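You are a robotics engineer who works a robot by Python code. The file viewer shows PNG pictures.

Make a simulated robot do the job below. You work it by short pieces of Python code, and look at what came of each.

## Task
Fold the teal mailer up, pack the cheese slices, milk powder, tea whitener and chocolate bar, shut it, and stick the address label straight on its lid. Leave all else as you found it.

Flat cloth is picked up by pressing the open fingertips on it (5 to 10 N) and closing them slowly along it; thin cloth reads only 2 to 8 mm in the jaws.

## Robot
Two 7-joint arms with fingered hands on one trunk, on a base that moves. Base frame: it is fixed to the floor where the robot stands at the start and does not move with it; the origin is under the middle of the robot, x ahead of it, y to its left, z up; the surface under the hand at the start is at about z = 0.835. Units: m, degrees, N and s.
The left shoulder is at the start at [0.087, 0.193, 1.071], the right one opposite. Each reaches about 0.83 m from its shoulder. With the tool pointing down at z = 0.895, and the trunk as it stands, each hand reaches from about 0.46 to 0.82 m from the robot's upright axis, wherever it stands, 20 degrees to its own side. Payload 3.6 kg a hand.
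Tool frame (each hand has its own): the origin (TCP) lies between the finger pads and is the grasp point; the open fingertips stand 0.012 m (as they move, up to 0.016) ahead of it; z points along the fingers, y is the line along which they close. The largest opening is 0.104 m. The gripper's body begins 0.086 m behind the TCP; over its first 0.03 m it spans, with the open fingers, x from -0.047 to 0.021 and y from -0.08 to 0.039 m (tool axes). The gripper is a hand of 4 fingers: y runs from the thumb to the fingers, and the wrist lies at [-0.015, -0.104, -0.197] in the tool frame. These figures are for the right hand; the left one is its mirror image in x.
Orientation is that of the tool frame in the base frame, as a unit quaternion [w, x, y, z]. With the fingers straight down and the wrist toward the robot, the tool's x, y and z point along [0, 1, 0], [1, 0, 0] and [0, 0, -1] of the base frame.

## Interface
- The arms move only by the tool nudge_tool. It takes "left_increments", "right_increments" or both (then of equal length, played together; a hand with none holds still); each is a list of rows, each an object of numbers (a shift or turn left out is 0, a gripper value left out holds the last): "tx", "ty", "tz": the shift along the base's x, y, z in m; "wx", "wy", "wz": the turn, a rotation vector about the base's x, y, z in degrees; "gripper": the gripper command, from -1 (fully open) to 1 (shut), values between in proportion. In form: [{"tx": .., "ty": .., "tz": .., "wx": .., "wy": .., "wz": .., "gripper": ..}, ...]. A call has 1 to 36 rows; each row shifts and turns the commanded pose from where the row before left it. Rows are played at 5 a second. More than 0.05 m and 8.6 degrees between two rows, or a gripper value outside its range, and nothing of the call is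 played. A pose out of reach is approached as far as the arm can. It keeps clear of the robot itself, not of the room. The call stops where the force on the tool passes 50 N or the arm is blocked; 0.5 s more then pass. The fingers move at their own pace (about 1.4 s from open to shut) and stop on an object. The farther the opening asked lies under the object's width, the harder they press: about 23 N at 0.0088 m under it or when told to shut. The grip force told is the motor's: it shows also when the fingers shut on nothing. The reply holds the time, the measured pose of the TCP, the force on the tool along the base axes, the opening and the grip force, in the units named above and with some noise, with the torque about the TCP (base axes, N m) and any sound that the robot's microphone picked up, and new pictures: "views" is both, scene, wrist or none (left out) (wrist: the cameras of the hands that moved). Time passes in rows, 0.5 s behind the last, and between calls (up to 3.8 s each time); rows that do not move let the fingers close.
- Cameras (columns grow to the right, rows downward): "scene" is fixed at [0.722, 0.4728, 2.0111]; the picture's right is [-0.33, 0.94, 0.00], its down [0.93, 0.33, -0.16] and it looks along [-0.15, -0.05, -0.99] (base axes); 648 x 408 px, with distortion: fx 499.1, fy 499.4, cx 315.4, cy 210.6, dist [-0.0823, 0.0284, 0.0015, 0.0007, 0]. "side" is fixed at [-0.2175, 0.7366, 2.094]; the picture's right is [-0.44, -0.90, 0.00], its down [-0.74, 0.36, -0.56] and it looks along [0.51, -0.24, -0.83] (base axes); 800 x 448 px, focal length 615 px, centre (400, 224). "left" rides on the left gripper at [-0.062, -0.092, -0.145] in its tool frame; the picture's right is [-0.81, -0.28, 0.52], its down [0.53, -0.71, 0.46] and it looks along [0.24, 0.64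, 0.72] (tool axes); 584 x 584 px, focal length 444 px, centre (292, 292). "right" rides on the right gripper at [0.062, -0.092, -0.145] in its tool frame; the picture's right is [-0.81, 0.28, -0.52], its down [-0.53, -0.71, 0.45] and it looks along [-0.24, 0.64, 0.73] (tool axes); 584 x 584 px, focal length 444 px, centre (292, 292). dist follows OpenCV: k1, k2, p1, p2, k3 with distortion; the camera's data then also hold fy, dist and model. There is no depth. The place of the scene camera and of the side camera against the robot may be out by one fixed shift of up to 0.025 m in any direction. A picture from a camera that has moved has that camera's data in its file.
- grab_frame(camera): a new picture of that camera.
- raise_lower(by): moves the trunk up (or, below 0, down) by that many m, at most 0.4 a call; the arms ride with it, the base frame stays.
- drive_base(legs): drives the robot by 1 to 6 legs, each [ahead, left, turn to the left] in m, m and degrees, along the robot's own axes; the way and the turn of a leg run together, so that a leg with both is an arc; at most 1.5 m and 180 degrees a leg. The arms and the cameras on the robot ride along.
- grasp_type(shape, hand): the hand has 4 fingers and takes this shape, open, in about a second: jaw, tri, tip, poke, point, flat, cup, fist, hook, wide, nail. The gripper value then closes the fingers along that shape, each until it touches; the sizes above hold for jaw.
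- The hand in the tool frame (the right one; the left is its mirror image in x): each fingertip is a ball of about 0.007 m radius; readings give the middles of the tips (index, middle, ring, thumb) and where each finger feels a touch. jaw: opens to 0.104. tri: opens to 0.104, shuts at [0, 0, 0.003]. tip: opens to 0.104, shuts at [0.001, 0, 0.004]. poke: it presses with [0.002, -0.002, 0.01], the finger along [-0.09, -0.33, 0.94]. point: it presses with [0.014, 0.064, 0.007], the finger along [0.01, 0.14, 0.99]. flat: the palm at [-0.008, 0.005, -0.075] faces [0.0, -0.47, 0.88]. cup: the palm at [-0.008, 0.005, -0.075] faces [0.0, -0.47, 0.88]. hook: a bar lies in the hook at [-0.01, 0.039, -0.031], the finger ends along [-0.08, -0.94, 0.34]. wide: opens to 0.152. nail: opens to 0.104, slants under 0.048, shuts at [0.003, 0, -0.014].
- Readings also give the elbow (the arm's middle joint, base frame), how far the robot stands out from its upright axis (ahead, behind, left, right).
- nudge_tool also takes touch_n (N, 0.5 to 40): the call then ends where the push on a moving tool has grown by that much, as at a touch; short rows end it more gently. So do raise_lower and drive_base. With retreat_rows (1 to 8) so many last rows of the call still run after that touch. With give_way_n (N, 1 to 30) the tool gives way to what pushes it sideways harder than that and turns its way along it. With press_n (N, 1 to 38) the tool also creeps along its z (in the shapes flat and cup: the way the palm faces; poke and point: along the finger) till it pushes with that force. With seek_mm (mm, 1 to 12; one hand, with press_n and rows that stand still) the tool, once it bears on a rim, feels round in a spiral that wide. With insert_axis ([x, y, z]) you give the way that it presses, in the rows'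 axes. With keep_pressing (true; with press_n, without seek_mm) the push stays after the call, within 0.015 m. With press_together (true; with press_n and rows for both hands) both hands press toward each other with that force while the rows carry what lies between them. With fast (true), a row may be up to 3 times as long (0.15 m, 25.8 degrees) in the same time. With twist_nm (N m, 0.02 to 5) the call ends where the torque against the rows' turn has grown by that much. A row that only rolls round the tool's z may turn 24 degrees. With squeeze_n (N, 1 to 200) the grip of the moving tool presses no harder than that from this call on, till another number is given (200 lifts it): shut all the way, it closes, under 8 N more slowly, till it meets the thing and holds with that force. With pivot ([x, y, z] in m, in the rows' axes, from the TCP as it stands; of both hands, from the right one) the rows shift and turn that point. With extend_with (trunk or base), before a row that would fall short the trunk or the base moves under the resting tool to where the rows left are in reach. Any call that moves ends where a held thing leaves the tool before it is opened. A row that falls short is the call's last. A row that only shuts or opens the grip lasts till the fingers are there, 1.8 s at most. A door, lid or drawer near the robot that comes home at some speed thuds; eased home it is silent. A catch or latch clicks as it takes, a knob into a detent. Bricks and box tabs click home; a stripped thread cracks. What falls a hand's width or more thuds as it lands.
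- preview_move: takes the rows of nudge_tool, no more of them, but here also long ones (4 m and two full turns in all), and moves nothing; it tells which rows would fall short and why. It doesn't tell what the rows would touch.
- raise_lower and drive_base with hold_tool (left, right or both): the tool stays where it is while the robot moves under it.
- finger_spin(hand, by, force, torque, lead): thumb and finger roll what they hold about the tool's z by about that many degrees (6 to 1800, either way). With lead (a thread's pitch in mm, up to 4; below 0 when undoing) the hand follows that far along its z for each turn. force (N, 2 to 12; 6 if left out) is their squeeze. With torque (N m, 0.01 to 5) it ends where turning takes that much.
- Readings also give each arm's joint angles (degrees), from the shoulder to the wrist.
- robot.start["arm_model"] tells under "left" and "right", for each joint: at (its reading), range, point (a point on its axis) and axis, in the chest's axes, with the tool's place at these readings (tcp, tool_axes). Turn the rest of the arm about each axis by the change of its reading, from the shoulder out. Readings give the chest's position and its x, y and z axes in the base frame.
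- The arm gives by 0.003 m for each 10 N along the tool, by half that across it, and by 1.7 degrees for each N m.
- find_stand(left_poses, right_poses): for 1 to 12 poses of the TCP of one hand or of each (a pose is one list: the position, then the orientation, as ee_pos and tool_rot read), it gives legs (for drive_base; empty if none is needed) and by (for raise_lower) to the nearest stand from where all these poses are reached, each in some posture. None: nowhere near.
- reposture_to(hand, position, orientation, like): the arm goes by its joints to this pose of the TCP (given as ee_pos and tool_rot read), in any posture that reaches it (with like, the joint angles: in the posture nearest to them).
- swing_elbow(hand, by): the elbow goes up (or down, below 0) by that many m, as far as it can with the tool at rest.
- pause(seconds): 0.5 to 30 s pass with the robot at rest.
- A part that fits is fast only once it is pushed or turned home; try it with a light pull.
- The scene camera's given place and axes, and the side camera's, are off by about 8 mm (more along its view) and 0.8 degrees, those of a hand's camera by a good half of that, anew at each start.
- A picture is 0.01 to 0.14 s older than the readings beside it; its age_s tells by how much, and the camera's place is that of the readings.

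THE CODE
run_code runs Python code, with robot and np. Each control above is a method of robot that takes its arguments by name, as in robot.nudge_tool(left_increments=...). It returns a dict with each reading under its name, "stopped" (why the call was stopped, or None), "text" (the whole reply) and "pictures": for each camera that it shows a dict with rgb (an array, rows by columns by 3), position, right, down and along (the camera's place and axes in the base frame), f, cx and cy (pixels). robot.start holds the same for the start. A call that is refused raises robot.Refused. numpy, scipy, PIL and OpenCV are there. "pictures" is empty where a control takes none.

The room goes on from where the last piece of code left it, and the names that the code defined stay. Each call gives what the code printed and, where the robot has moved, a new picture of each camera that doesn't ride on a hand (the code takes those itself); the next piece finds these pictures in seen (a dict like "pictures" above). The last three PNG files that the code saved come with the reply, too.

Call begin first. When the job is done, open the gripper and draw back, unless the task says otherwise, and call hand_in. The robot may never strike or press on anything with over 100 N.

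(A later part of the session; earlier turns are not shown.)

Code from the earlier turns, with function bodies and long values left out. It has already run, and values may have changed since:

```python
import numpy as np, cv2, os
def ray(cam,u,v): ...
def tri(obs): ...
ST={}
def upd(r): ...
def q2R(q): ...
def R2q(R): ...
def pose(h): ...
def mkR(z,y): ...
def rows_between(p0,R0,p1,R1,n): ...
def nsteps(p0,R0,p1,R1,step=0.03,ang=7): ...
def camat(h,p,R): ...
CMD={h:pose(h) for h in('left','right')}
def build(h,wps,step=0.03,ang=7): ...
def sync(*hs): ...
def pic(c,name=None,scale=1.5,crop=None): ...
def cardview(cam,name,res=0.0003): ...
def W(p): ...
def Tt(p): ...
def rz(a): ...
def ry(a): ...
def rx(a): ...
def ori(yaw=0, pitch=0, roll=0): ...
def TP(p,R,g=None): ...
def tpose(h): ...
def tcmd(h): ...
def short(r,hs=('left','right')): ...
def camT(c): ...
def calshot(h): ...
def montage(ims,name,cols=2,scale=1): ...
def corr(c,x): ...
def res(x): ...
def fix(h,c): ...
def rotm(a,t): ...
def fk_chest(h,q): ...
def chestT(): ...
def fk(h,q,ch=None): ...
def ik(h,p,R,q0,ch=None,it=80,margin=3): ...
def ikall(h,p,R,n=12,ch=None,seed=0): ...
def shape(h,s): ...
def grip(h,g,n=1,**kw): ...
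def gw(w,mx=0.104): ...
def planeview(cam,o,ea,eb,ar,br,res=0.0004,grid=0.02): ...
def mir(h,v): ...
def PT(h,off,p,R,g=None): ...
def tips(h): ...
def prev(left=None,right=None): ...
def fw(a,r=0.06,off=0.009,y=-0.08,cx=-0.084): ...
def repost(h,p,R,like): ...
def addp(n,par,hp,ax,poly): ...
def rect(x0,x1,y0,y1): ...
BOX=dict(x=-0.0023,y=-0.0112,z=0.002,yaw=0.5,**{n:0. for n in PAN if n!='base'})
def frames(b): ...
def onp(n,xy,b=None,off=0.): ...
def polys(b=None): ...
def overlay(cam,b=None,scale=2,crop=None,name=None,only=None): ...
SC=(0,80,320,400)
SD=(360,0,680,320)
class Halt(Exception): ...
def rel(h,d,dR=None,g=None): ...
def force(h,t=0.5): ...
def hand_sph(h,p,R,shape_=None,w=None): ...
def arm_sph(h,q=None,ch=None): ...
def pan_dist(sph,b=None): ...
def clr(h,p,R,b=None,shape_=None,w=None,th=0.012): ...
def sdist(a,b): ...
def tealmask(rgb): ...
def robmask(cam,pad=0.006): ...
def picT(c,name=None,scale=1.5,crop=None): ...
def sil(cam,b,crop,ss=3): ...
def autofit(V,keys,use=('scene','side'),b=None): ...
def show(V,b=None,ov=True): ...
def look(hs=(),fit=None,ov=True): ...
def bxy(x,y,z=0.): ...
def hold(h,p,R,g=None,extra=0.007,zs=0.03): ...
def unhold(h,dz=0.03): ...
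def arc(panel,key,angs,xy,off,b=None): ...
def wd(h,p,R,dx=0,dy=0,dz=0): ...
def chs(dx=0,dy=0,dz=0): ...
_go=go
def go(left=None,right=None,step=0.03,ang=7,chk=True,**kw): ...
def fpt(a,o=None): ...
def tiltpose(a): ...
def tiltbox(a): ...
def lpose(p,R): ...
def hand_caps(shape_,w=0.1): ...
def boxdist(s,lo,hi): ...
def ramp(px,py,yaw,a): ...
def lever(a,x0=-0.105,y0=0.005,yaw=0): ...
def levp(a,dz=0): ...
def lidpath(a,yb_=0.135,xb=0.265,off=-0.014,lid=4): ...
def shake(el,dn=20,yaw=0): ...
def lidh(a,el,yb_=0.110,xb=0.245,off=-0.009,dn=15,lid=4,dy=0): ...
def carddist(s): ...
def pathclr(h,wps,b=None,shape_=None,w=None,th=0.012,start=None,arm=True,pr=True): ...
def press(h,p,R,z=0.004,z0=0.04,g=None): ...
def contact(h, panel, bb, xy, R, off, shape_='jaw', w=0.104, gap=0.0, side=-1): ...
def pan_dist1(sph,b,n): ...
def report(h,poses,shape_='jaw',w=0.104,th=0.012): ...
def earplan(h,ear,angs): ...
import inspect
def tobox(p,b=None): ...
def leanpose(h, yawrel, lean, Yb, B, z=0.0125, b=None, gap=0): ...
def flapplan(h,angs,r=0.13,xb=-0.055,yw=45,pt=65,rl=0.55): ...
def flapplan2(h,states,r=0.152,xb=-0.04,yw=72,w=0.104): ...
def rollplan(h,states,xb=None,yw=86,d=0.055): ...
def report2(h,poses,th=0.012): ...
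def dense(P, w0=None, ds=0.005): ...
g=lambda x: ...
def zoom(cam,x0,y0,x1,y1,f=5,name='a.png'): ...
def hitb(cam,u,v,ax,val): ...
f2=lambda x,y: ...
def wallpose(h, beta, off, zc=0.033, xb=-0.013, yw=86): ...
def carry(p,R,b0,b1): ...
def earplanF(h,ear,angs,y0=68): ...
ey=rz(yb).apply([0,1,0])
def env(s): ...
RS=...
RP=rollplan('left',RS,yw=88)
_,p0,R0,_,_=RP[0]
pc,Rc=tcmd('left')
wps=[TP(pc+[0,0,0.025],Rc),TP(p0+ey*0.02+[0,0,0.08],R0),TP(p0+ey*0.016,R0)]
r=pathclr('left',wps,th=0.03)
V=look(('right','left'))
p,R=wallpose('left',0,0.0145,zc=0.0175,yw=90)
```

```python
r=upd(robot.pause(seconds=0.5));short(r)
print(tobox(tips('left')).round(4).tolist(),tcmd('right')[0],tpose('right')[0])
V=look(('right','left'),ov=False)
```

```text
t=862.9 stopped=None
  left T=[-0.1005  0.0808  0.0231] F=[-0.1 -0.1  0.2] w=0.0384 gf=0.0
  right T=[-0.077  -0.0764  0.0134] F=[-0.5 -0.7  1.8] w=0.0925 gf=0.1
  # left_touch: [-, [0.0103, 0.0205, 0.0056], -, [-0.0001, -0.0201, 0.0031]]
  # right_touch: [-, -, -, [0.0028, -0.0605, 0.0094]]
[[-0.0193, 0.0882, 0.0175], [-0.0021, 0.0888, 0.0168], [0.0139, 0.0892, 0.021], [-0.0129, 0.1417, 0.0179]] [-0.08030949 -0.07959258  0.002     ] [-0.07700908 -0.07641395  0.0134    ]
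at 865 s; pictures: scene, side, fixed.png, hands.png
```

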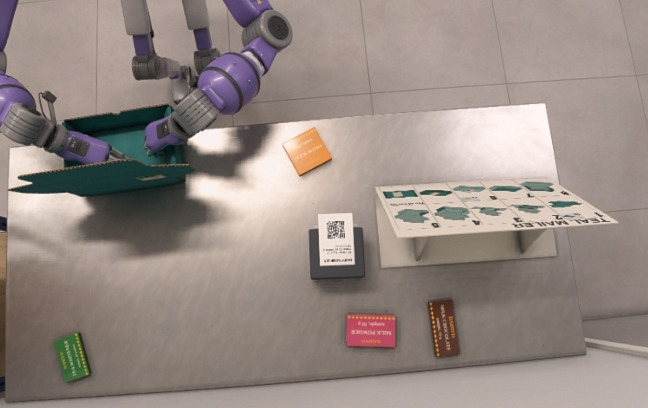

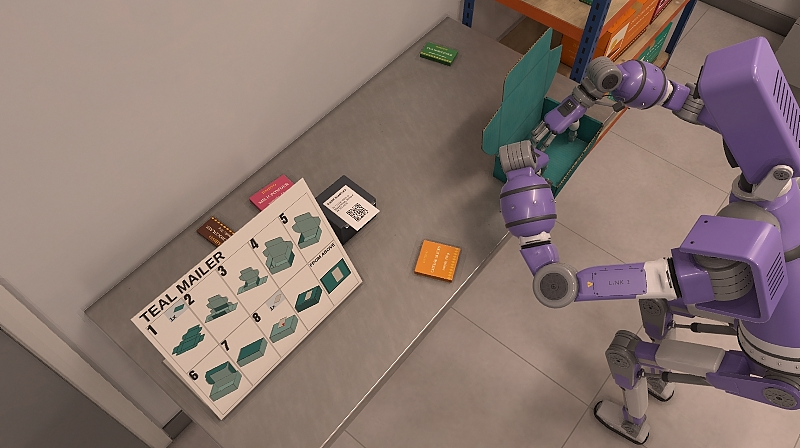

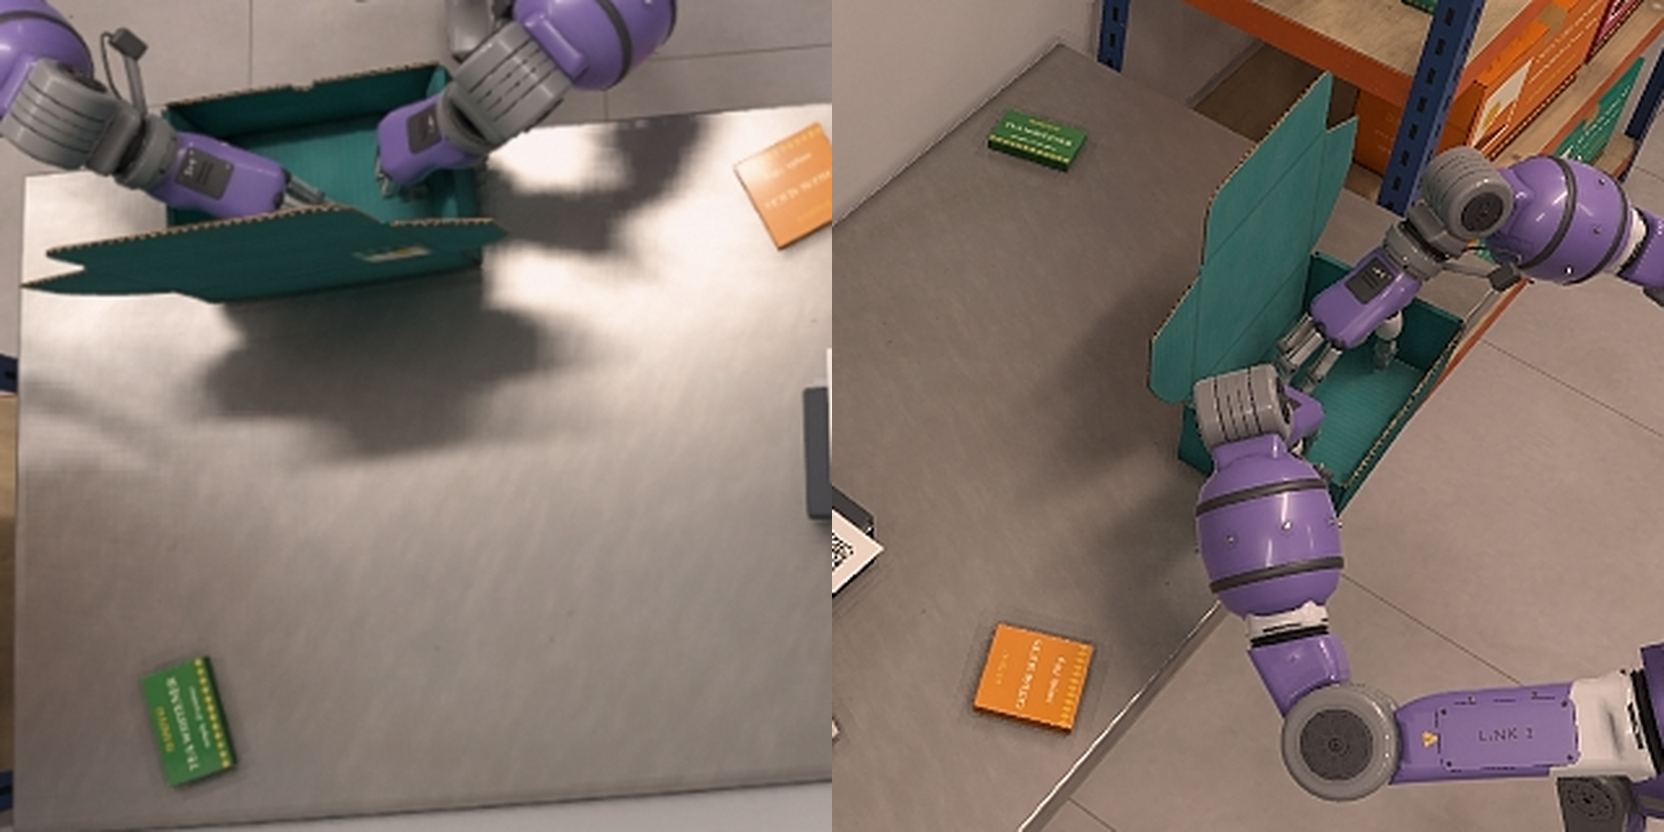

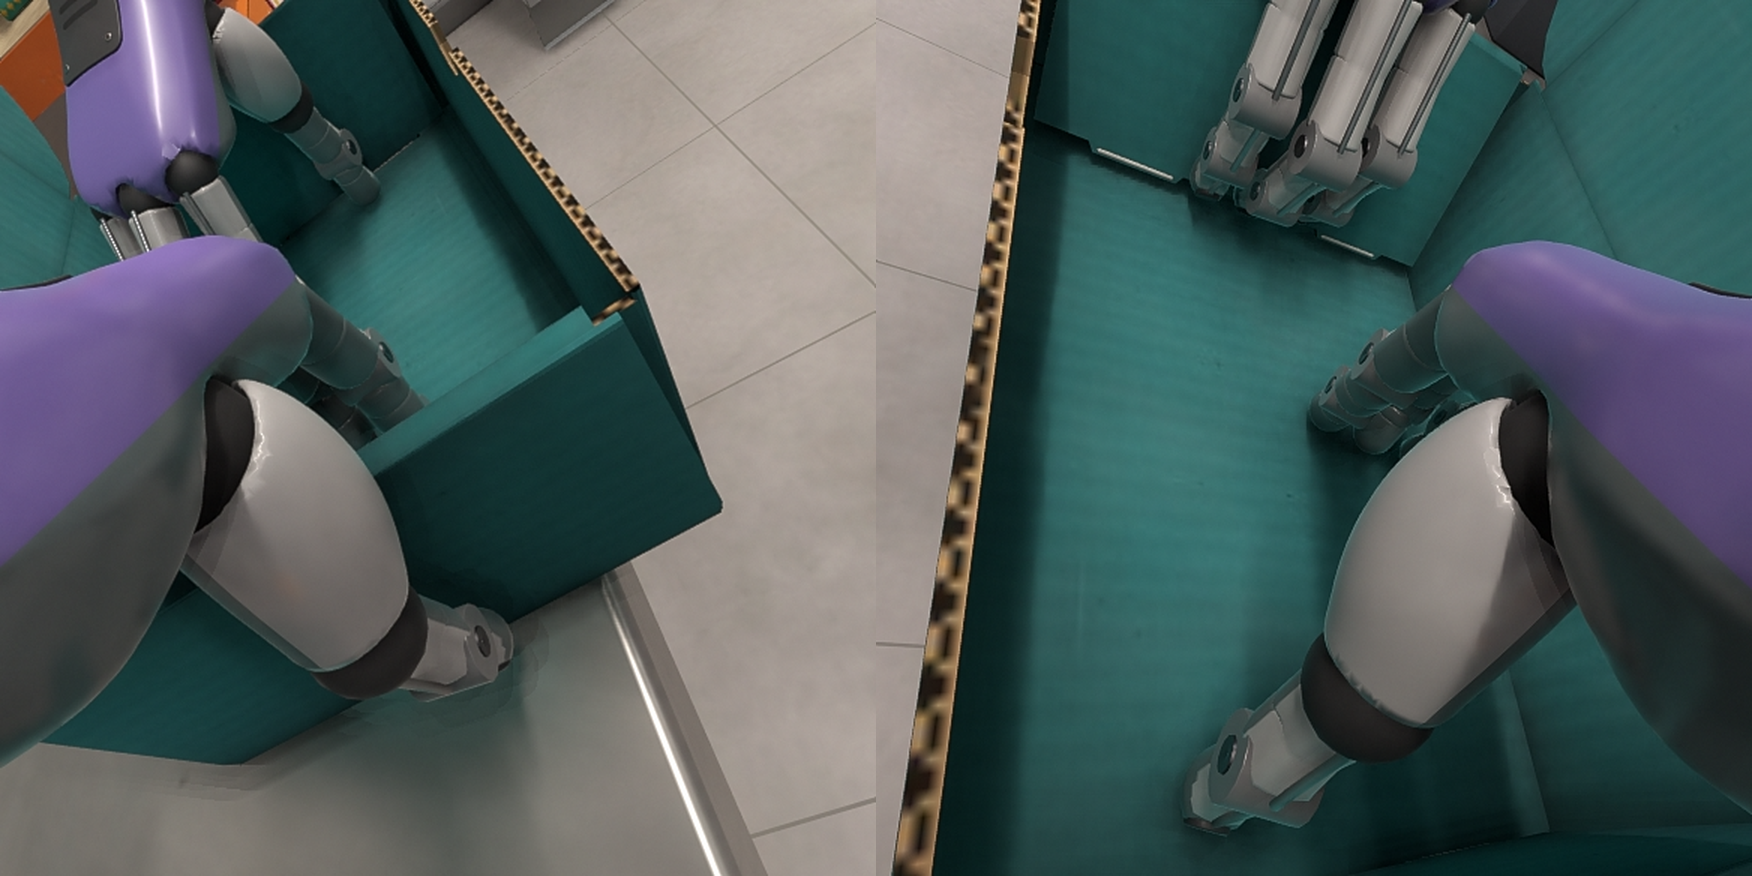

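```python
_go1=_go
def _go(left=None,right=None,**kw):
    try: return _go1(left=left,right=right,**kw)
    finally:
        if ST.get('stopped'):
            for h in('left','right'): CMD[h]=pose(h)
for h in('left','right'): CMD[h]=pose(h)
r=go(left=rel('left',ey*0.008+[0,0,-0.002],g=1),step=0.002,still=4)
for i in range(4):
    if ST['left_grip_width']<0.0125: break
    r=upd(robot.pause(seconds=1.5));short(r,['left'])
print(tobox(tips('left')).round(4).tolist())
V=look(('right',),ov=False)
zoom(V['right'],100,30,400,200,4,'a.png')
```

```text
t=869.5 stopped=None
  left T=[-0.1012  0.0898  0.0185] F=[-0.2  0.8  0.3] w=0.0204 gf=22.8
  # left_touch: [[-0.0058, 0.0107, 0.0044], [0.0112, 0.0112, 0.0032], [0.0259, 0.0109, -0.0001], [-0.0011, -0.0092, 0.0007]]
  # right_touch: [-, [-0.0074, 0.0615, 0.0116], -, [0.0033, -0.0599, 0.0089]]
t=871.4 stopped=None
  left T=[-0.1013  0.0893  0.0182] F=[-0.3  1.4 -0.1] w=0.0110 gf=23.2
  # left_touch: [[-0.0059, 0.0056, 0.0037], [0.0103, 0.0071, 0.0026], [0.0276, 0.0072, -0.0014], [0.0002, -0.0029, 0.0017]]
  # right_touch: [-, [-0.0072, 0.0622, 0.0121], -, [0.0031, -0.0604, 0.0082]]
[[-0.0188, 0.1123, 0.0129], [-0.0024, 0.112, 0.0137], [0.0151, 0.111, 0.0177], [-0.014, 0.1307, 0.0149]]
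at 873 s; pictures: scene, side, fixed.png, hands.png, a.png
```

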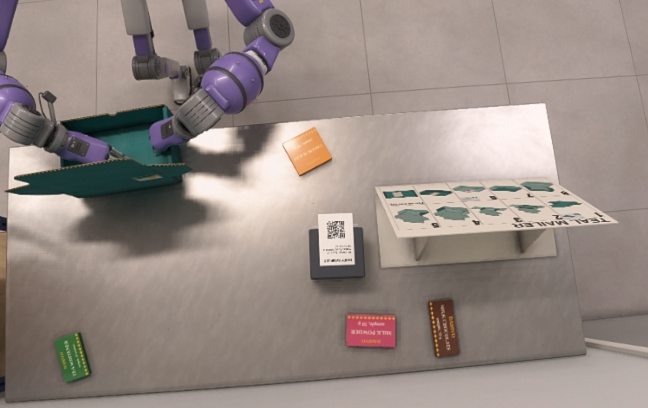

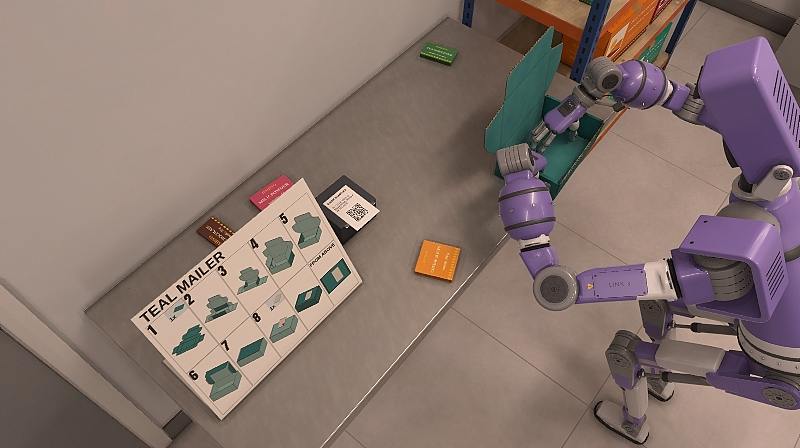

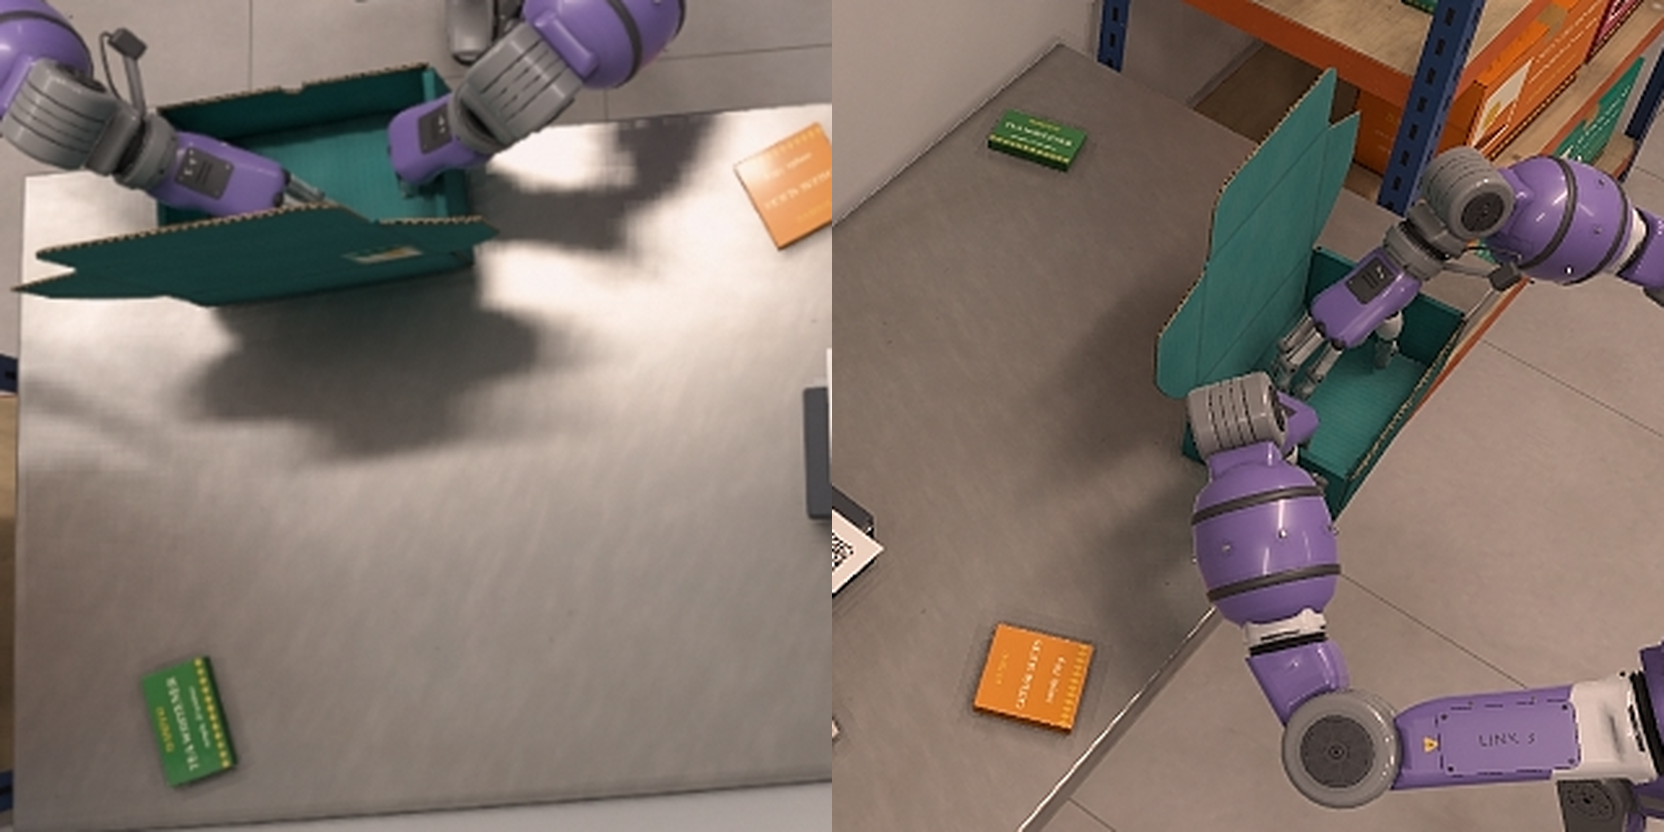

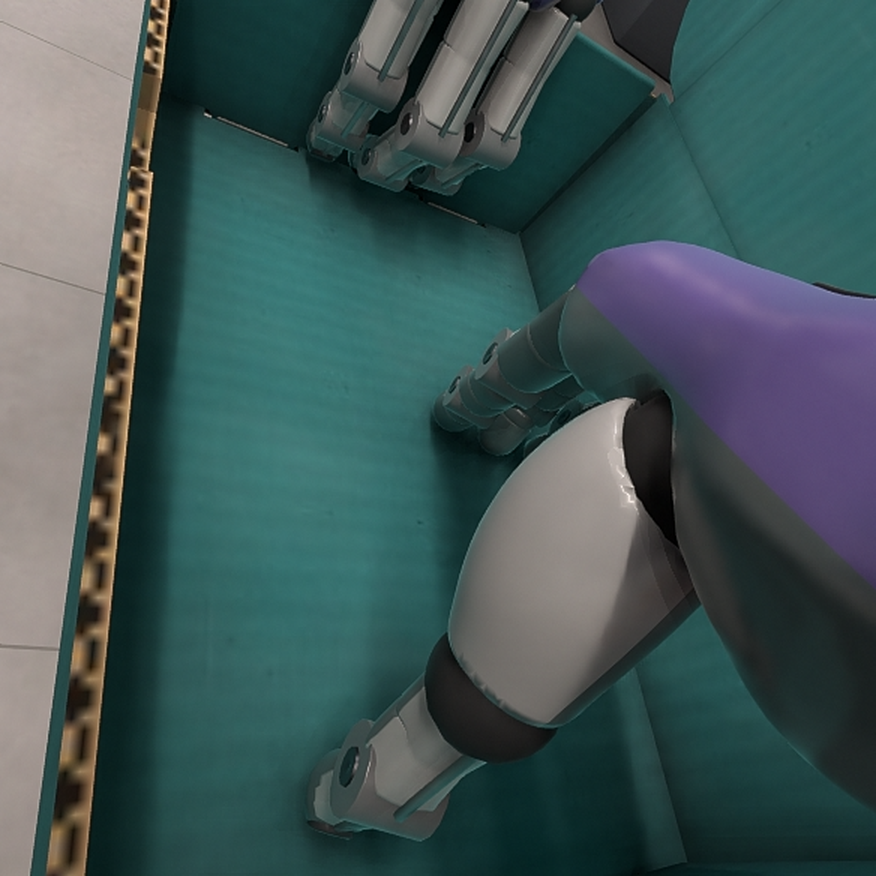

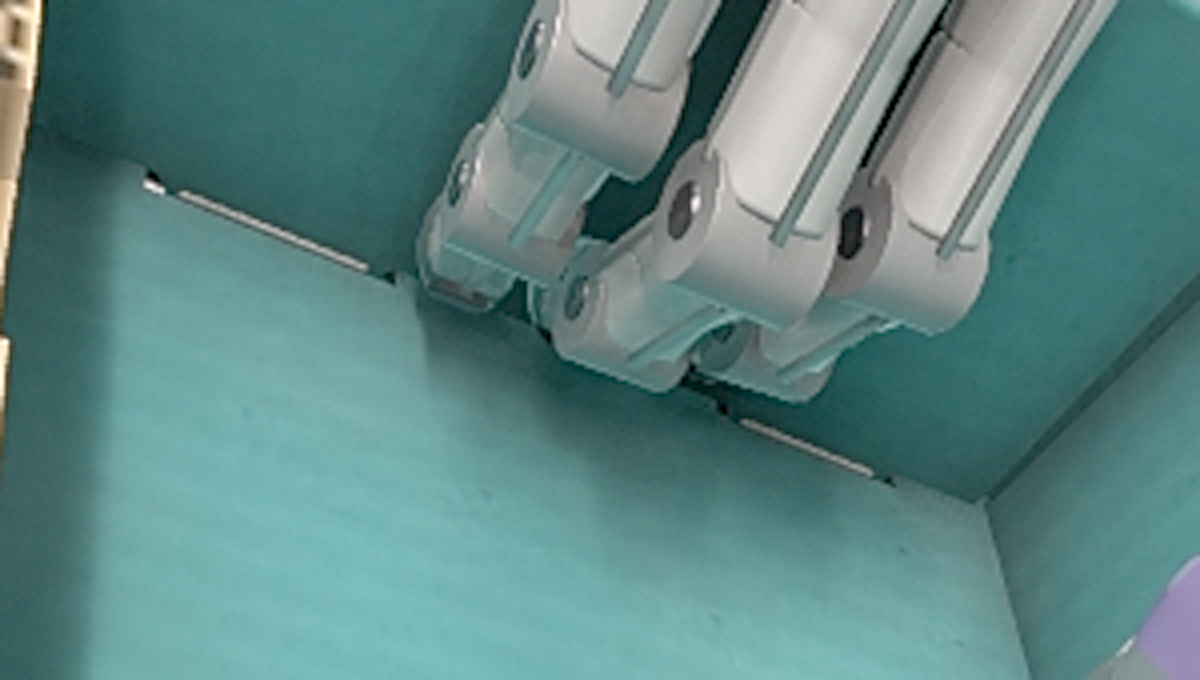

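```python
go(left=rel('left',[0,0,0],g=gw(0.04)),still=4)
im=picT('right');zoom(im,100,30,400,200,4,'a.png')
go(left=rel('left',[0,0,0.10]),step=0.015,quiet=True)
unhold('right',0.03)
go(right=rel('right',[0,0,0.085]),step=0.02,quiet=True)
go(left=TP([-0.17,0.20,0.17],ori(-45,10),-1),right=TP([-0.17,-0.22,0.17],ori(45,10),-1),step=0.03,still=2)
BOX.update(sL=90,tL=90,iL=90,F=87,B=88.5)
V=look(('right','left'),fit=['x','y','yaw','lid','wL','wR','tuck'])
```

```text
!! left off by [-0.0022  0.0016 -0.0018], 0.1 deg
t=878.7 stopped=None
  left T=[-0.1032  0.0904  0.0193] F=[ 0.  -0.2 -0. ] w=0.0397 gf=0.0
  # right_touch: [-, -, -, [0.0034, -0.061, 0.0086]]
  # heard: click, click
  !! right off by [ 0.001   0.0009 -0.0037], 0.2 deg
t=888.2 stopped=None
  left T=[-0.1706  0.2015  0.1686] F=[-0.5 -0.1 -0.3] w=0.1028 gf=0.0
  right T=[-0.169  -0.2191  0.1663] F=[ 0.  -0.   0.3] w=0.0957 gf=0.1
{'x': -0.0778, 'y': -0.0375, 'yaw': 4.6661, 'lid': -3.3302, 'wL': -5.5281, 'wR': 3.0052, 'tuck': -0.0801}
at 891 s; pictures: scene, side, a.png, fixed.png, hands.png
```

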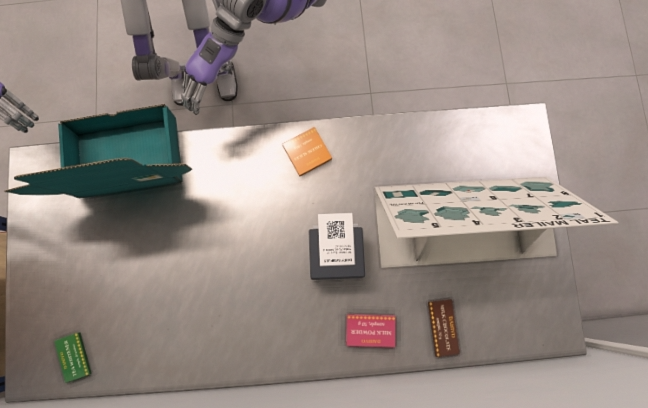

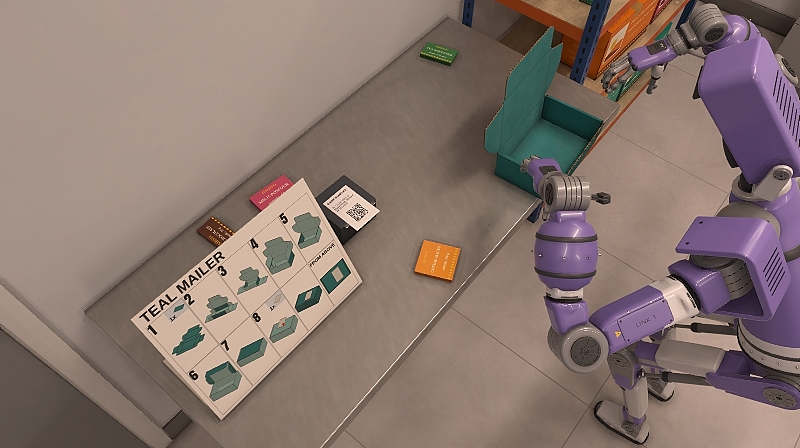

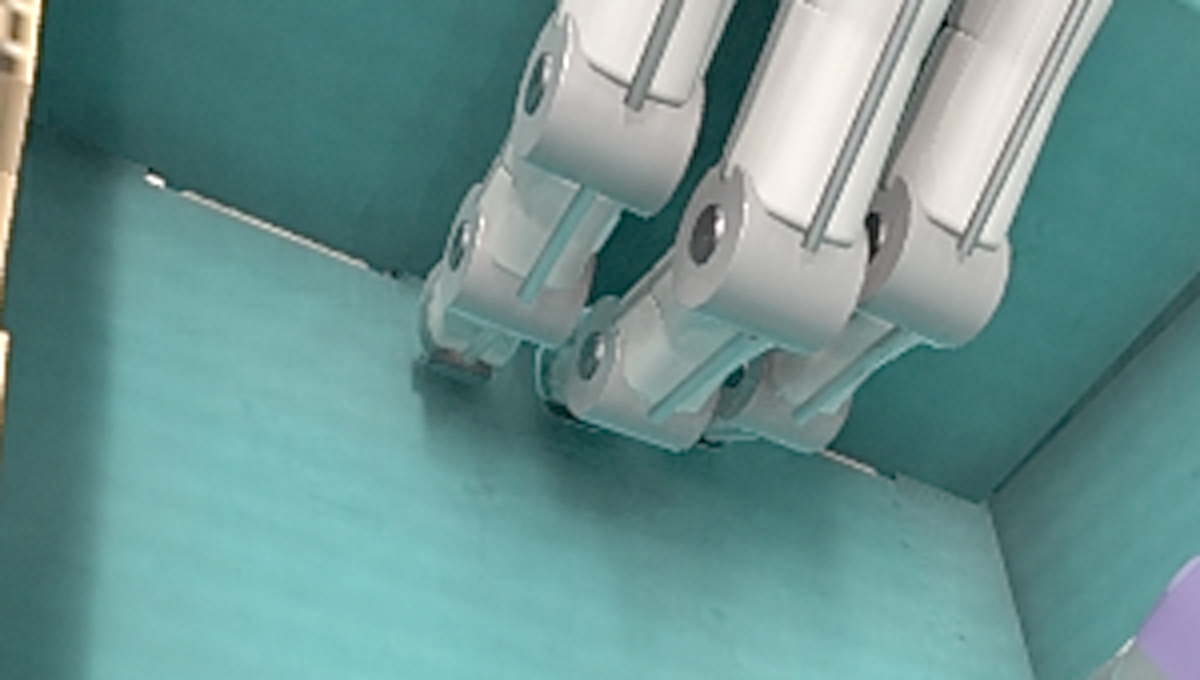

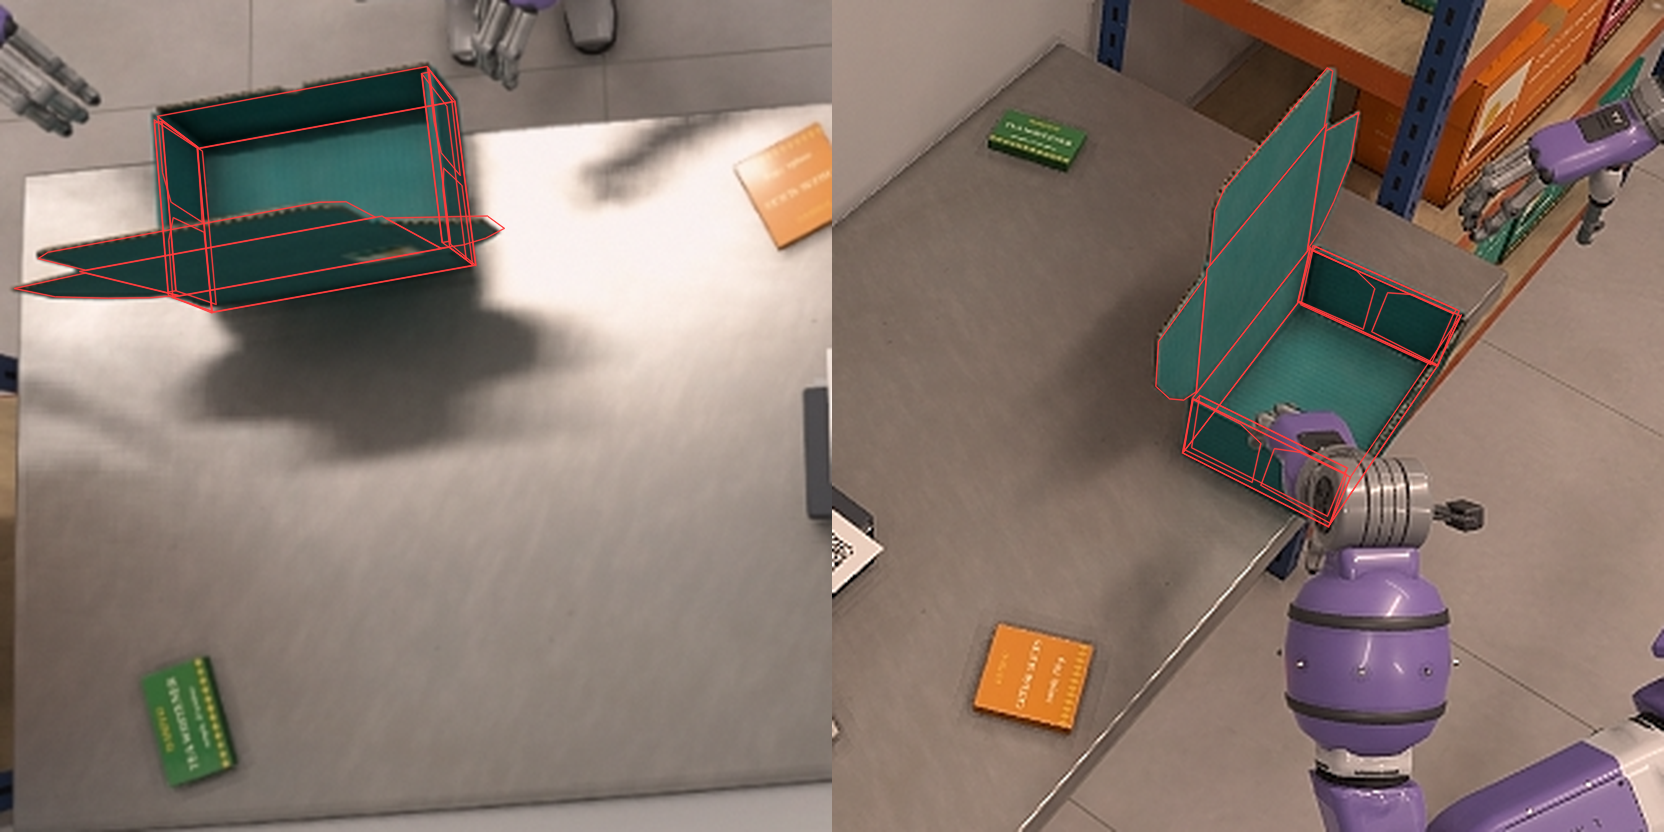

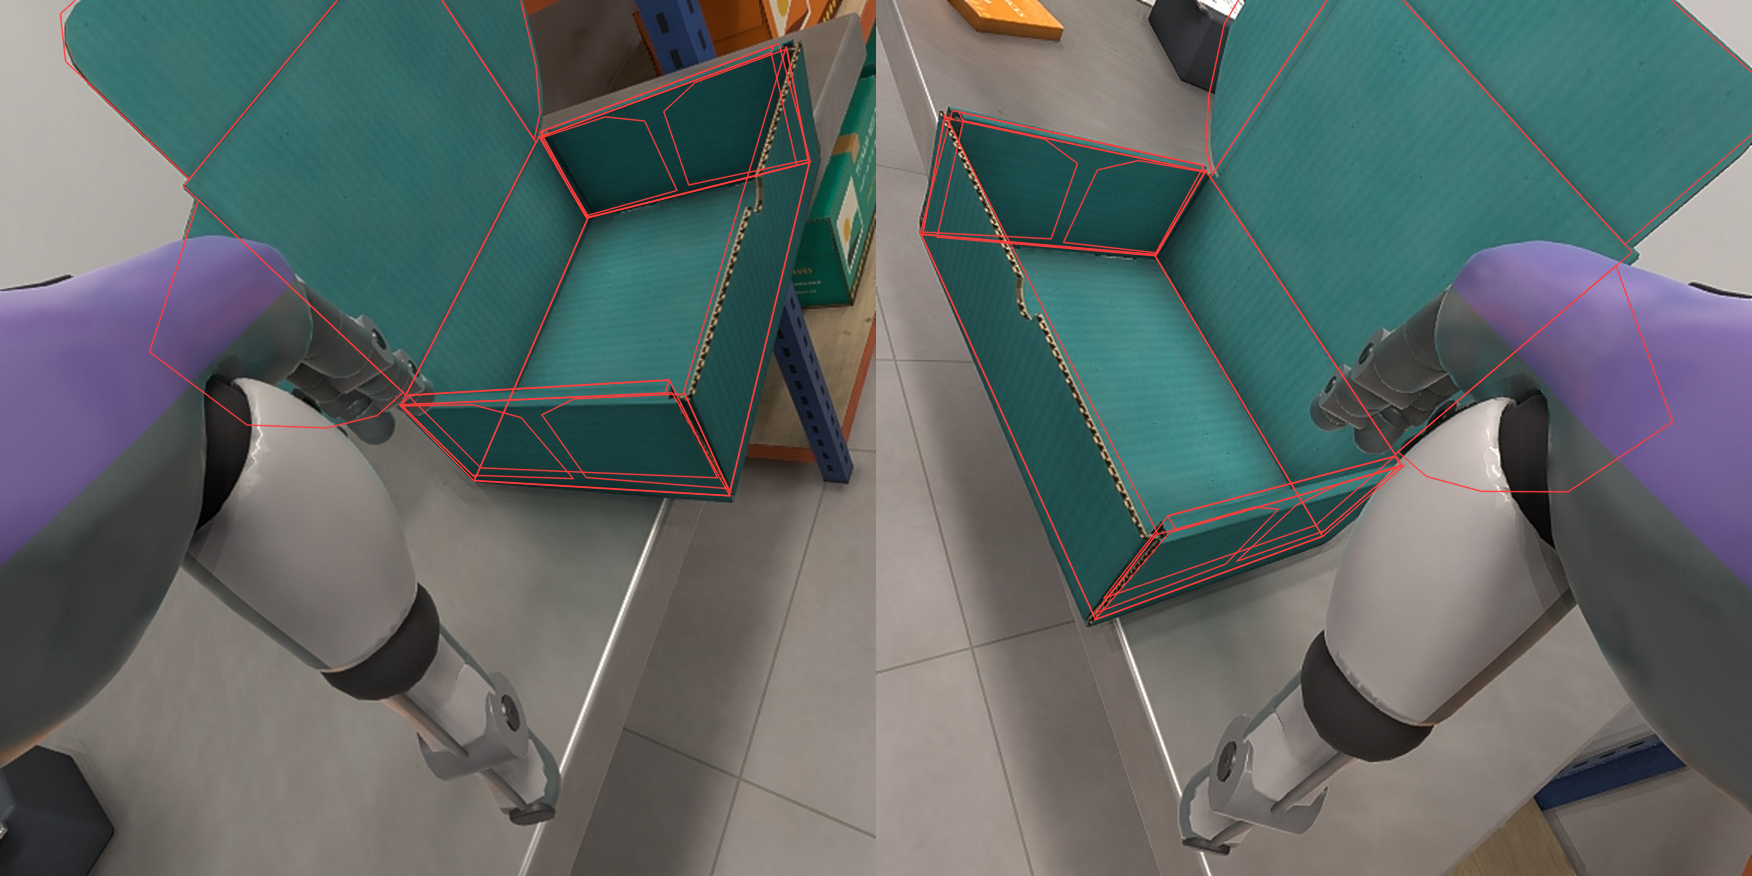

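```python
def movebox(h,x,y,yaw,comp=2.0,zc=0.05,sq=16):
    s=1 if h=='left' else -1
    p,R=wallpose(h,0,0.005,zc=zc,yw=90,xb=-0.005)
    w=[TP(p+[0,0,0.065],R,gw(0.05)),TP(p,R)]
    r=pathclr(h,w,th=0.02,w=0.05)
    go(**{h:w[0]},step=0.03,still=2,quiet=True);go(**{h:w[1]},step=0.015,quiet=True)
    go(**{h:rel(h,[0,0,0],g=1)},still=4,squeeze_n=sq)
    b0=dict(BOX);tgt=dict(BOX,x=x,y=y,yaw=yaw-s*comp);wps=[]
    for f in np.linspace(0,1,7)[1:]:
        b1={k:(b0[k]+(tgt[k]-b0[k])*f if k in('x','y','yaw') else b0[k]) for k in b0}
        wps.append(TP(*carry(p,R,b0,b1)))
    go(**{h:wps},step=0.01,ang=2,still=2)
    go(**{h:rel(h,[0,0,0],g=gw(0.05))},still=3,quiet=True,squeeze_n=200)
    go(**{h:rel(h,[0,0,0.075])},step=0.02,quiet=True)
    BOX.update(x=x,y=y,yaw=yaw)
p,R=wallpose('left',0,0.005,zc=0.05,yw=90,xb=-0.005)
p2,R2=carry(p,R,BOX,dict(BOX,x=-0.04,y=0.12,yaw=-2));print(p2,wd('left',p2,R2))
prev(left=[TP(p+[0,0,0.065],R),TP(p,R),TP(p2,R2)])
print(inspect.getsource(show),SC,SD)
```

```text
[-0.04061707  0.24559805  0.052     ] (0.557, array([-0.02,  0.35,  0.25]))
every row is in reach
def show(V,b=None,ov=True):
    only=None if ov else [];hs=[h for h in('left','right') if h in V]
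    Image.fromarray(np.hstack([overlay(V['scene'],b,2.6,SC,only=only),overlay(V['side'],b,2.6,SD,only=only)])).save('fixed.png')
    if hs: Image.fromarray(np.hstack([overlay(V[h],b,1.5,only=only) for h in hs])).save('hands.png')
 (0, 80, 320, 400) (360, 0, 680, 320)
at 893 s; pictures: scene, side
```

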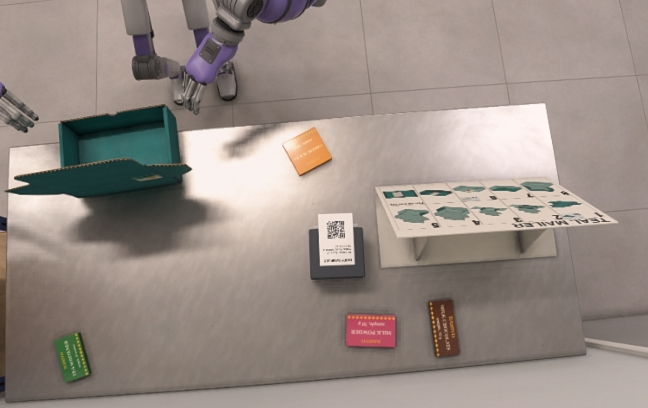

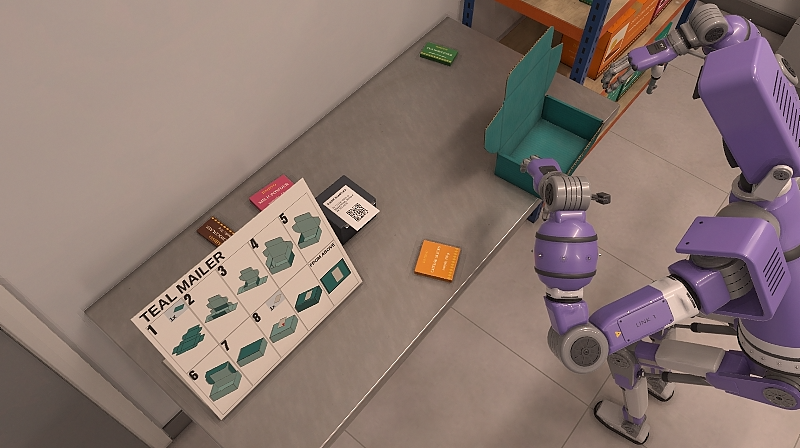

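```python
movebox('left',-0.04,0.12,0)
go(left=TP([-0.16,0.24,0.19],ori(-50,5),-1),step=0.03,quiet=True)
def base():
    x,y,hd=ST['robot x, y, heading'];return Tt([x,y,0.835])[:2],hd-25
def drive(legs,**kw):
    r=upd(robot.drive_base(legs=[[float(v) for v in l] for l in legs],**kw));sync();print('stopped',r['stopped'],'base',base(),[l for l in r['text'].split('\n') if l.startswith(('heard','stands'))]);return r
print(base())
drive([[0.03,0.13,0]])
SC=(20,80,340,400);SD=(340,20,660,340)
V=look(('left','right'),fit=['x','y','yaw','lid'])
```

```text
left [{}, {'tL': 18, 'iL': 17}]
t=902.5 stopped=None
  left T=[-0.0941  0.0882  0.051 ] F=[ 0.  -0.2  0.1] w=0.0040 gf=16.0
  # left_touch: [[-0.0068, 0.0025, 0.004], [0.0108, 0.003, 0.0041], [0.0274, 0.0031, 0.0002], [0.0005, -0.0072, 0.003]]
  !! left off by [-0.0035  0.0004 -0.0009], 0.3 deg
t=907.4 stopped=None
  left T=[-0.0441  0.246   0.0511] F=[-0.  -0.1 -0. ] w=0.0034 gf=15.9
  # left_touch: [[-0.0068, 0.0031, 0.0043], [0.0101, 0.0013, 0.0037], [0.0266, -0.0004, -0.0008], [0.0005, -0.0073, 0.0031]]
  !! left off by [-0.0034  0.0005 -0.0009], 0.3 deg
  !! left off by [-0.0033  0.0012 -0.0013], 0.3 deg
(array([-0.64506088, -0.00881102]), -0.5)
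stopped None base (array([-0.61579344,  0.12186319]), 0.0) ['stands out: [0.552, 0.285, 0.551, 0.551]']
{'x': -0.0281, 'y': 0.1212, 'yaw': 3.1407, 'lid': -3.0324}
at 920 s; pictures: scene, side, fixed.png, hands.png
```

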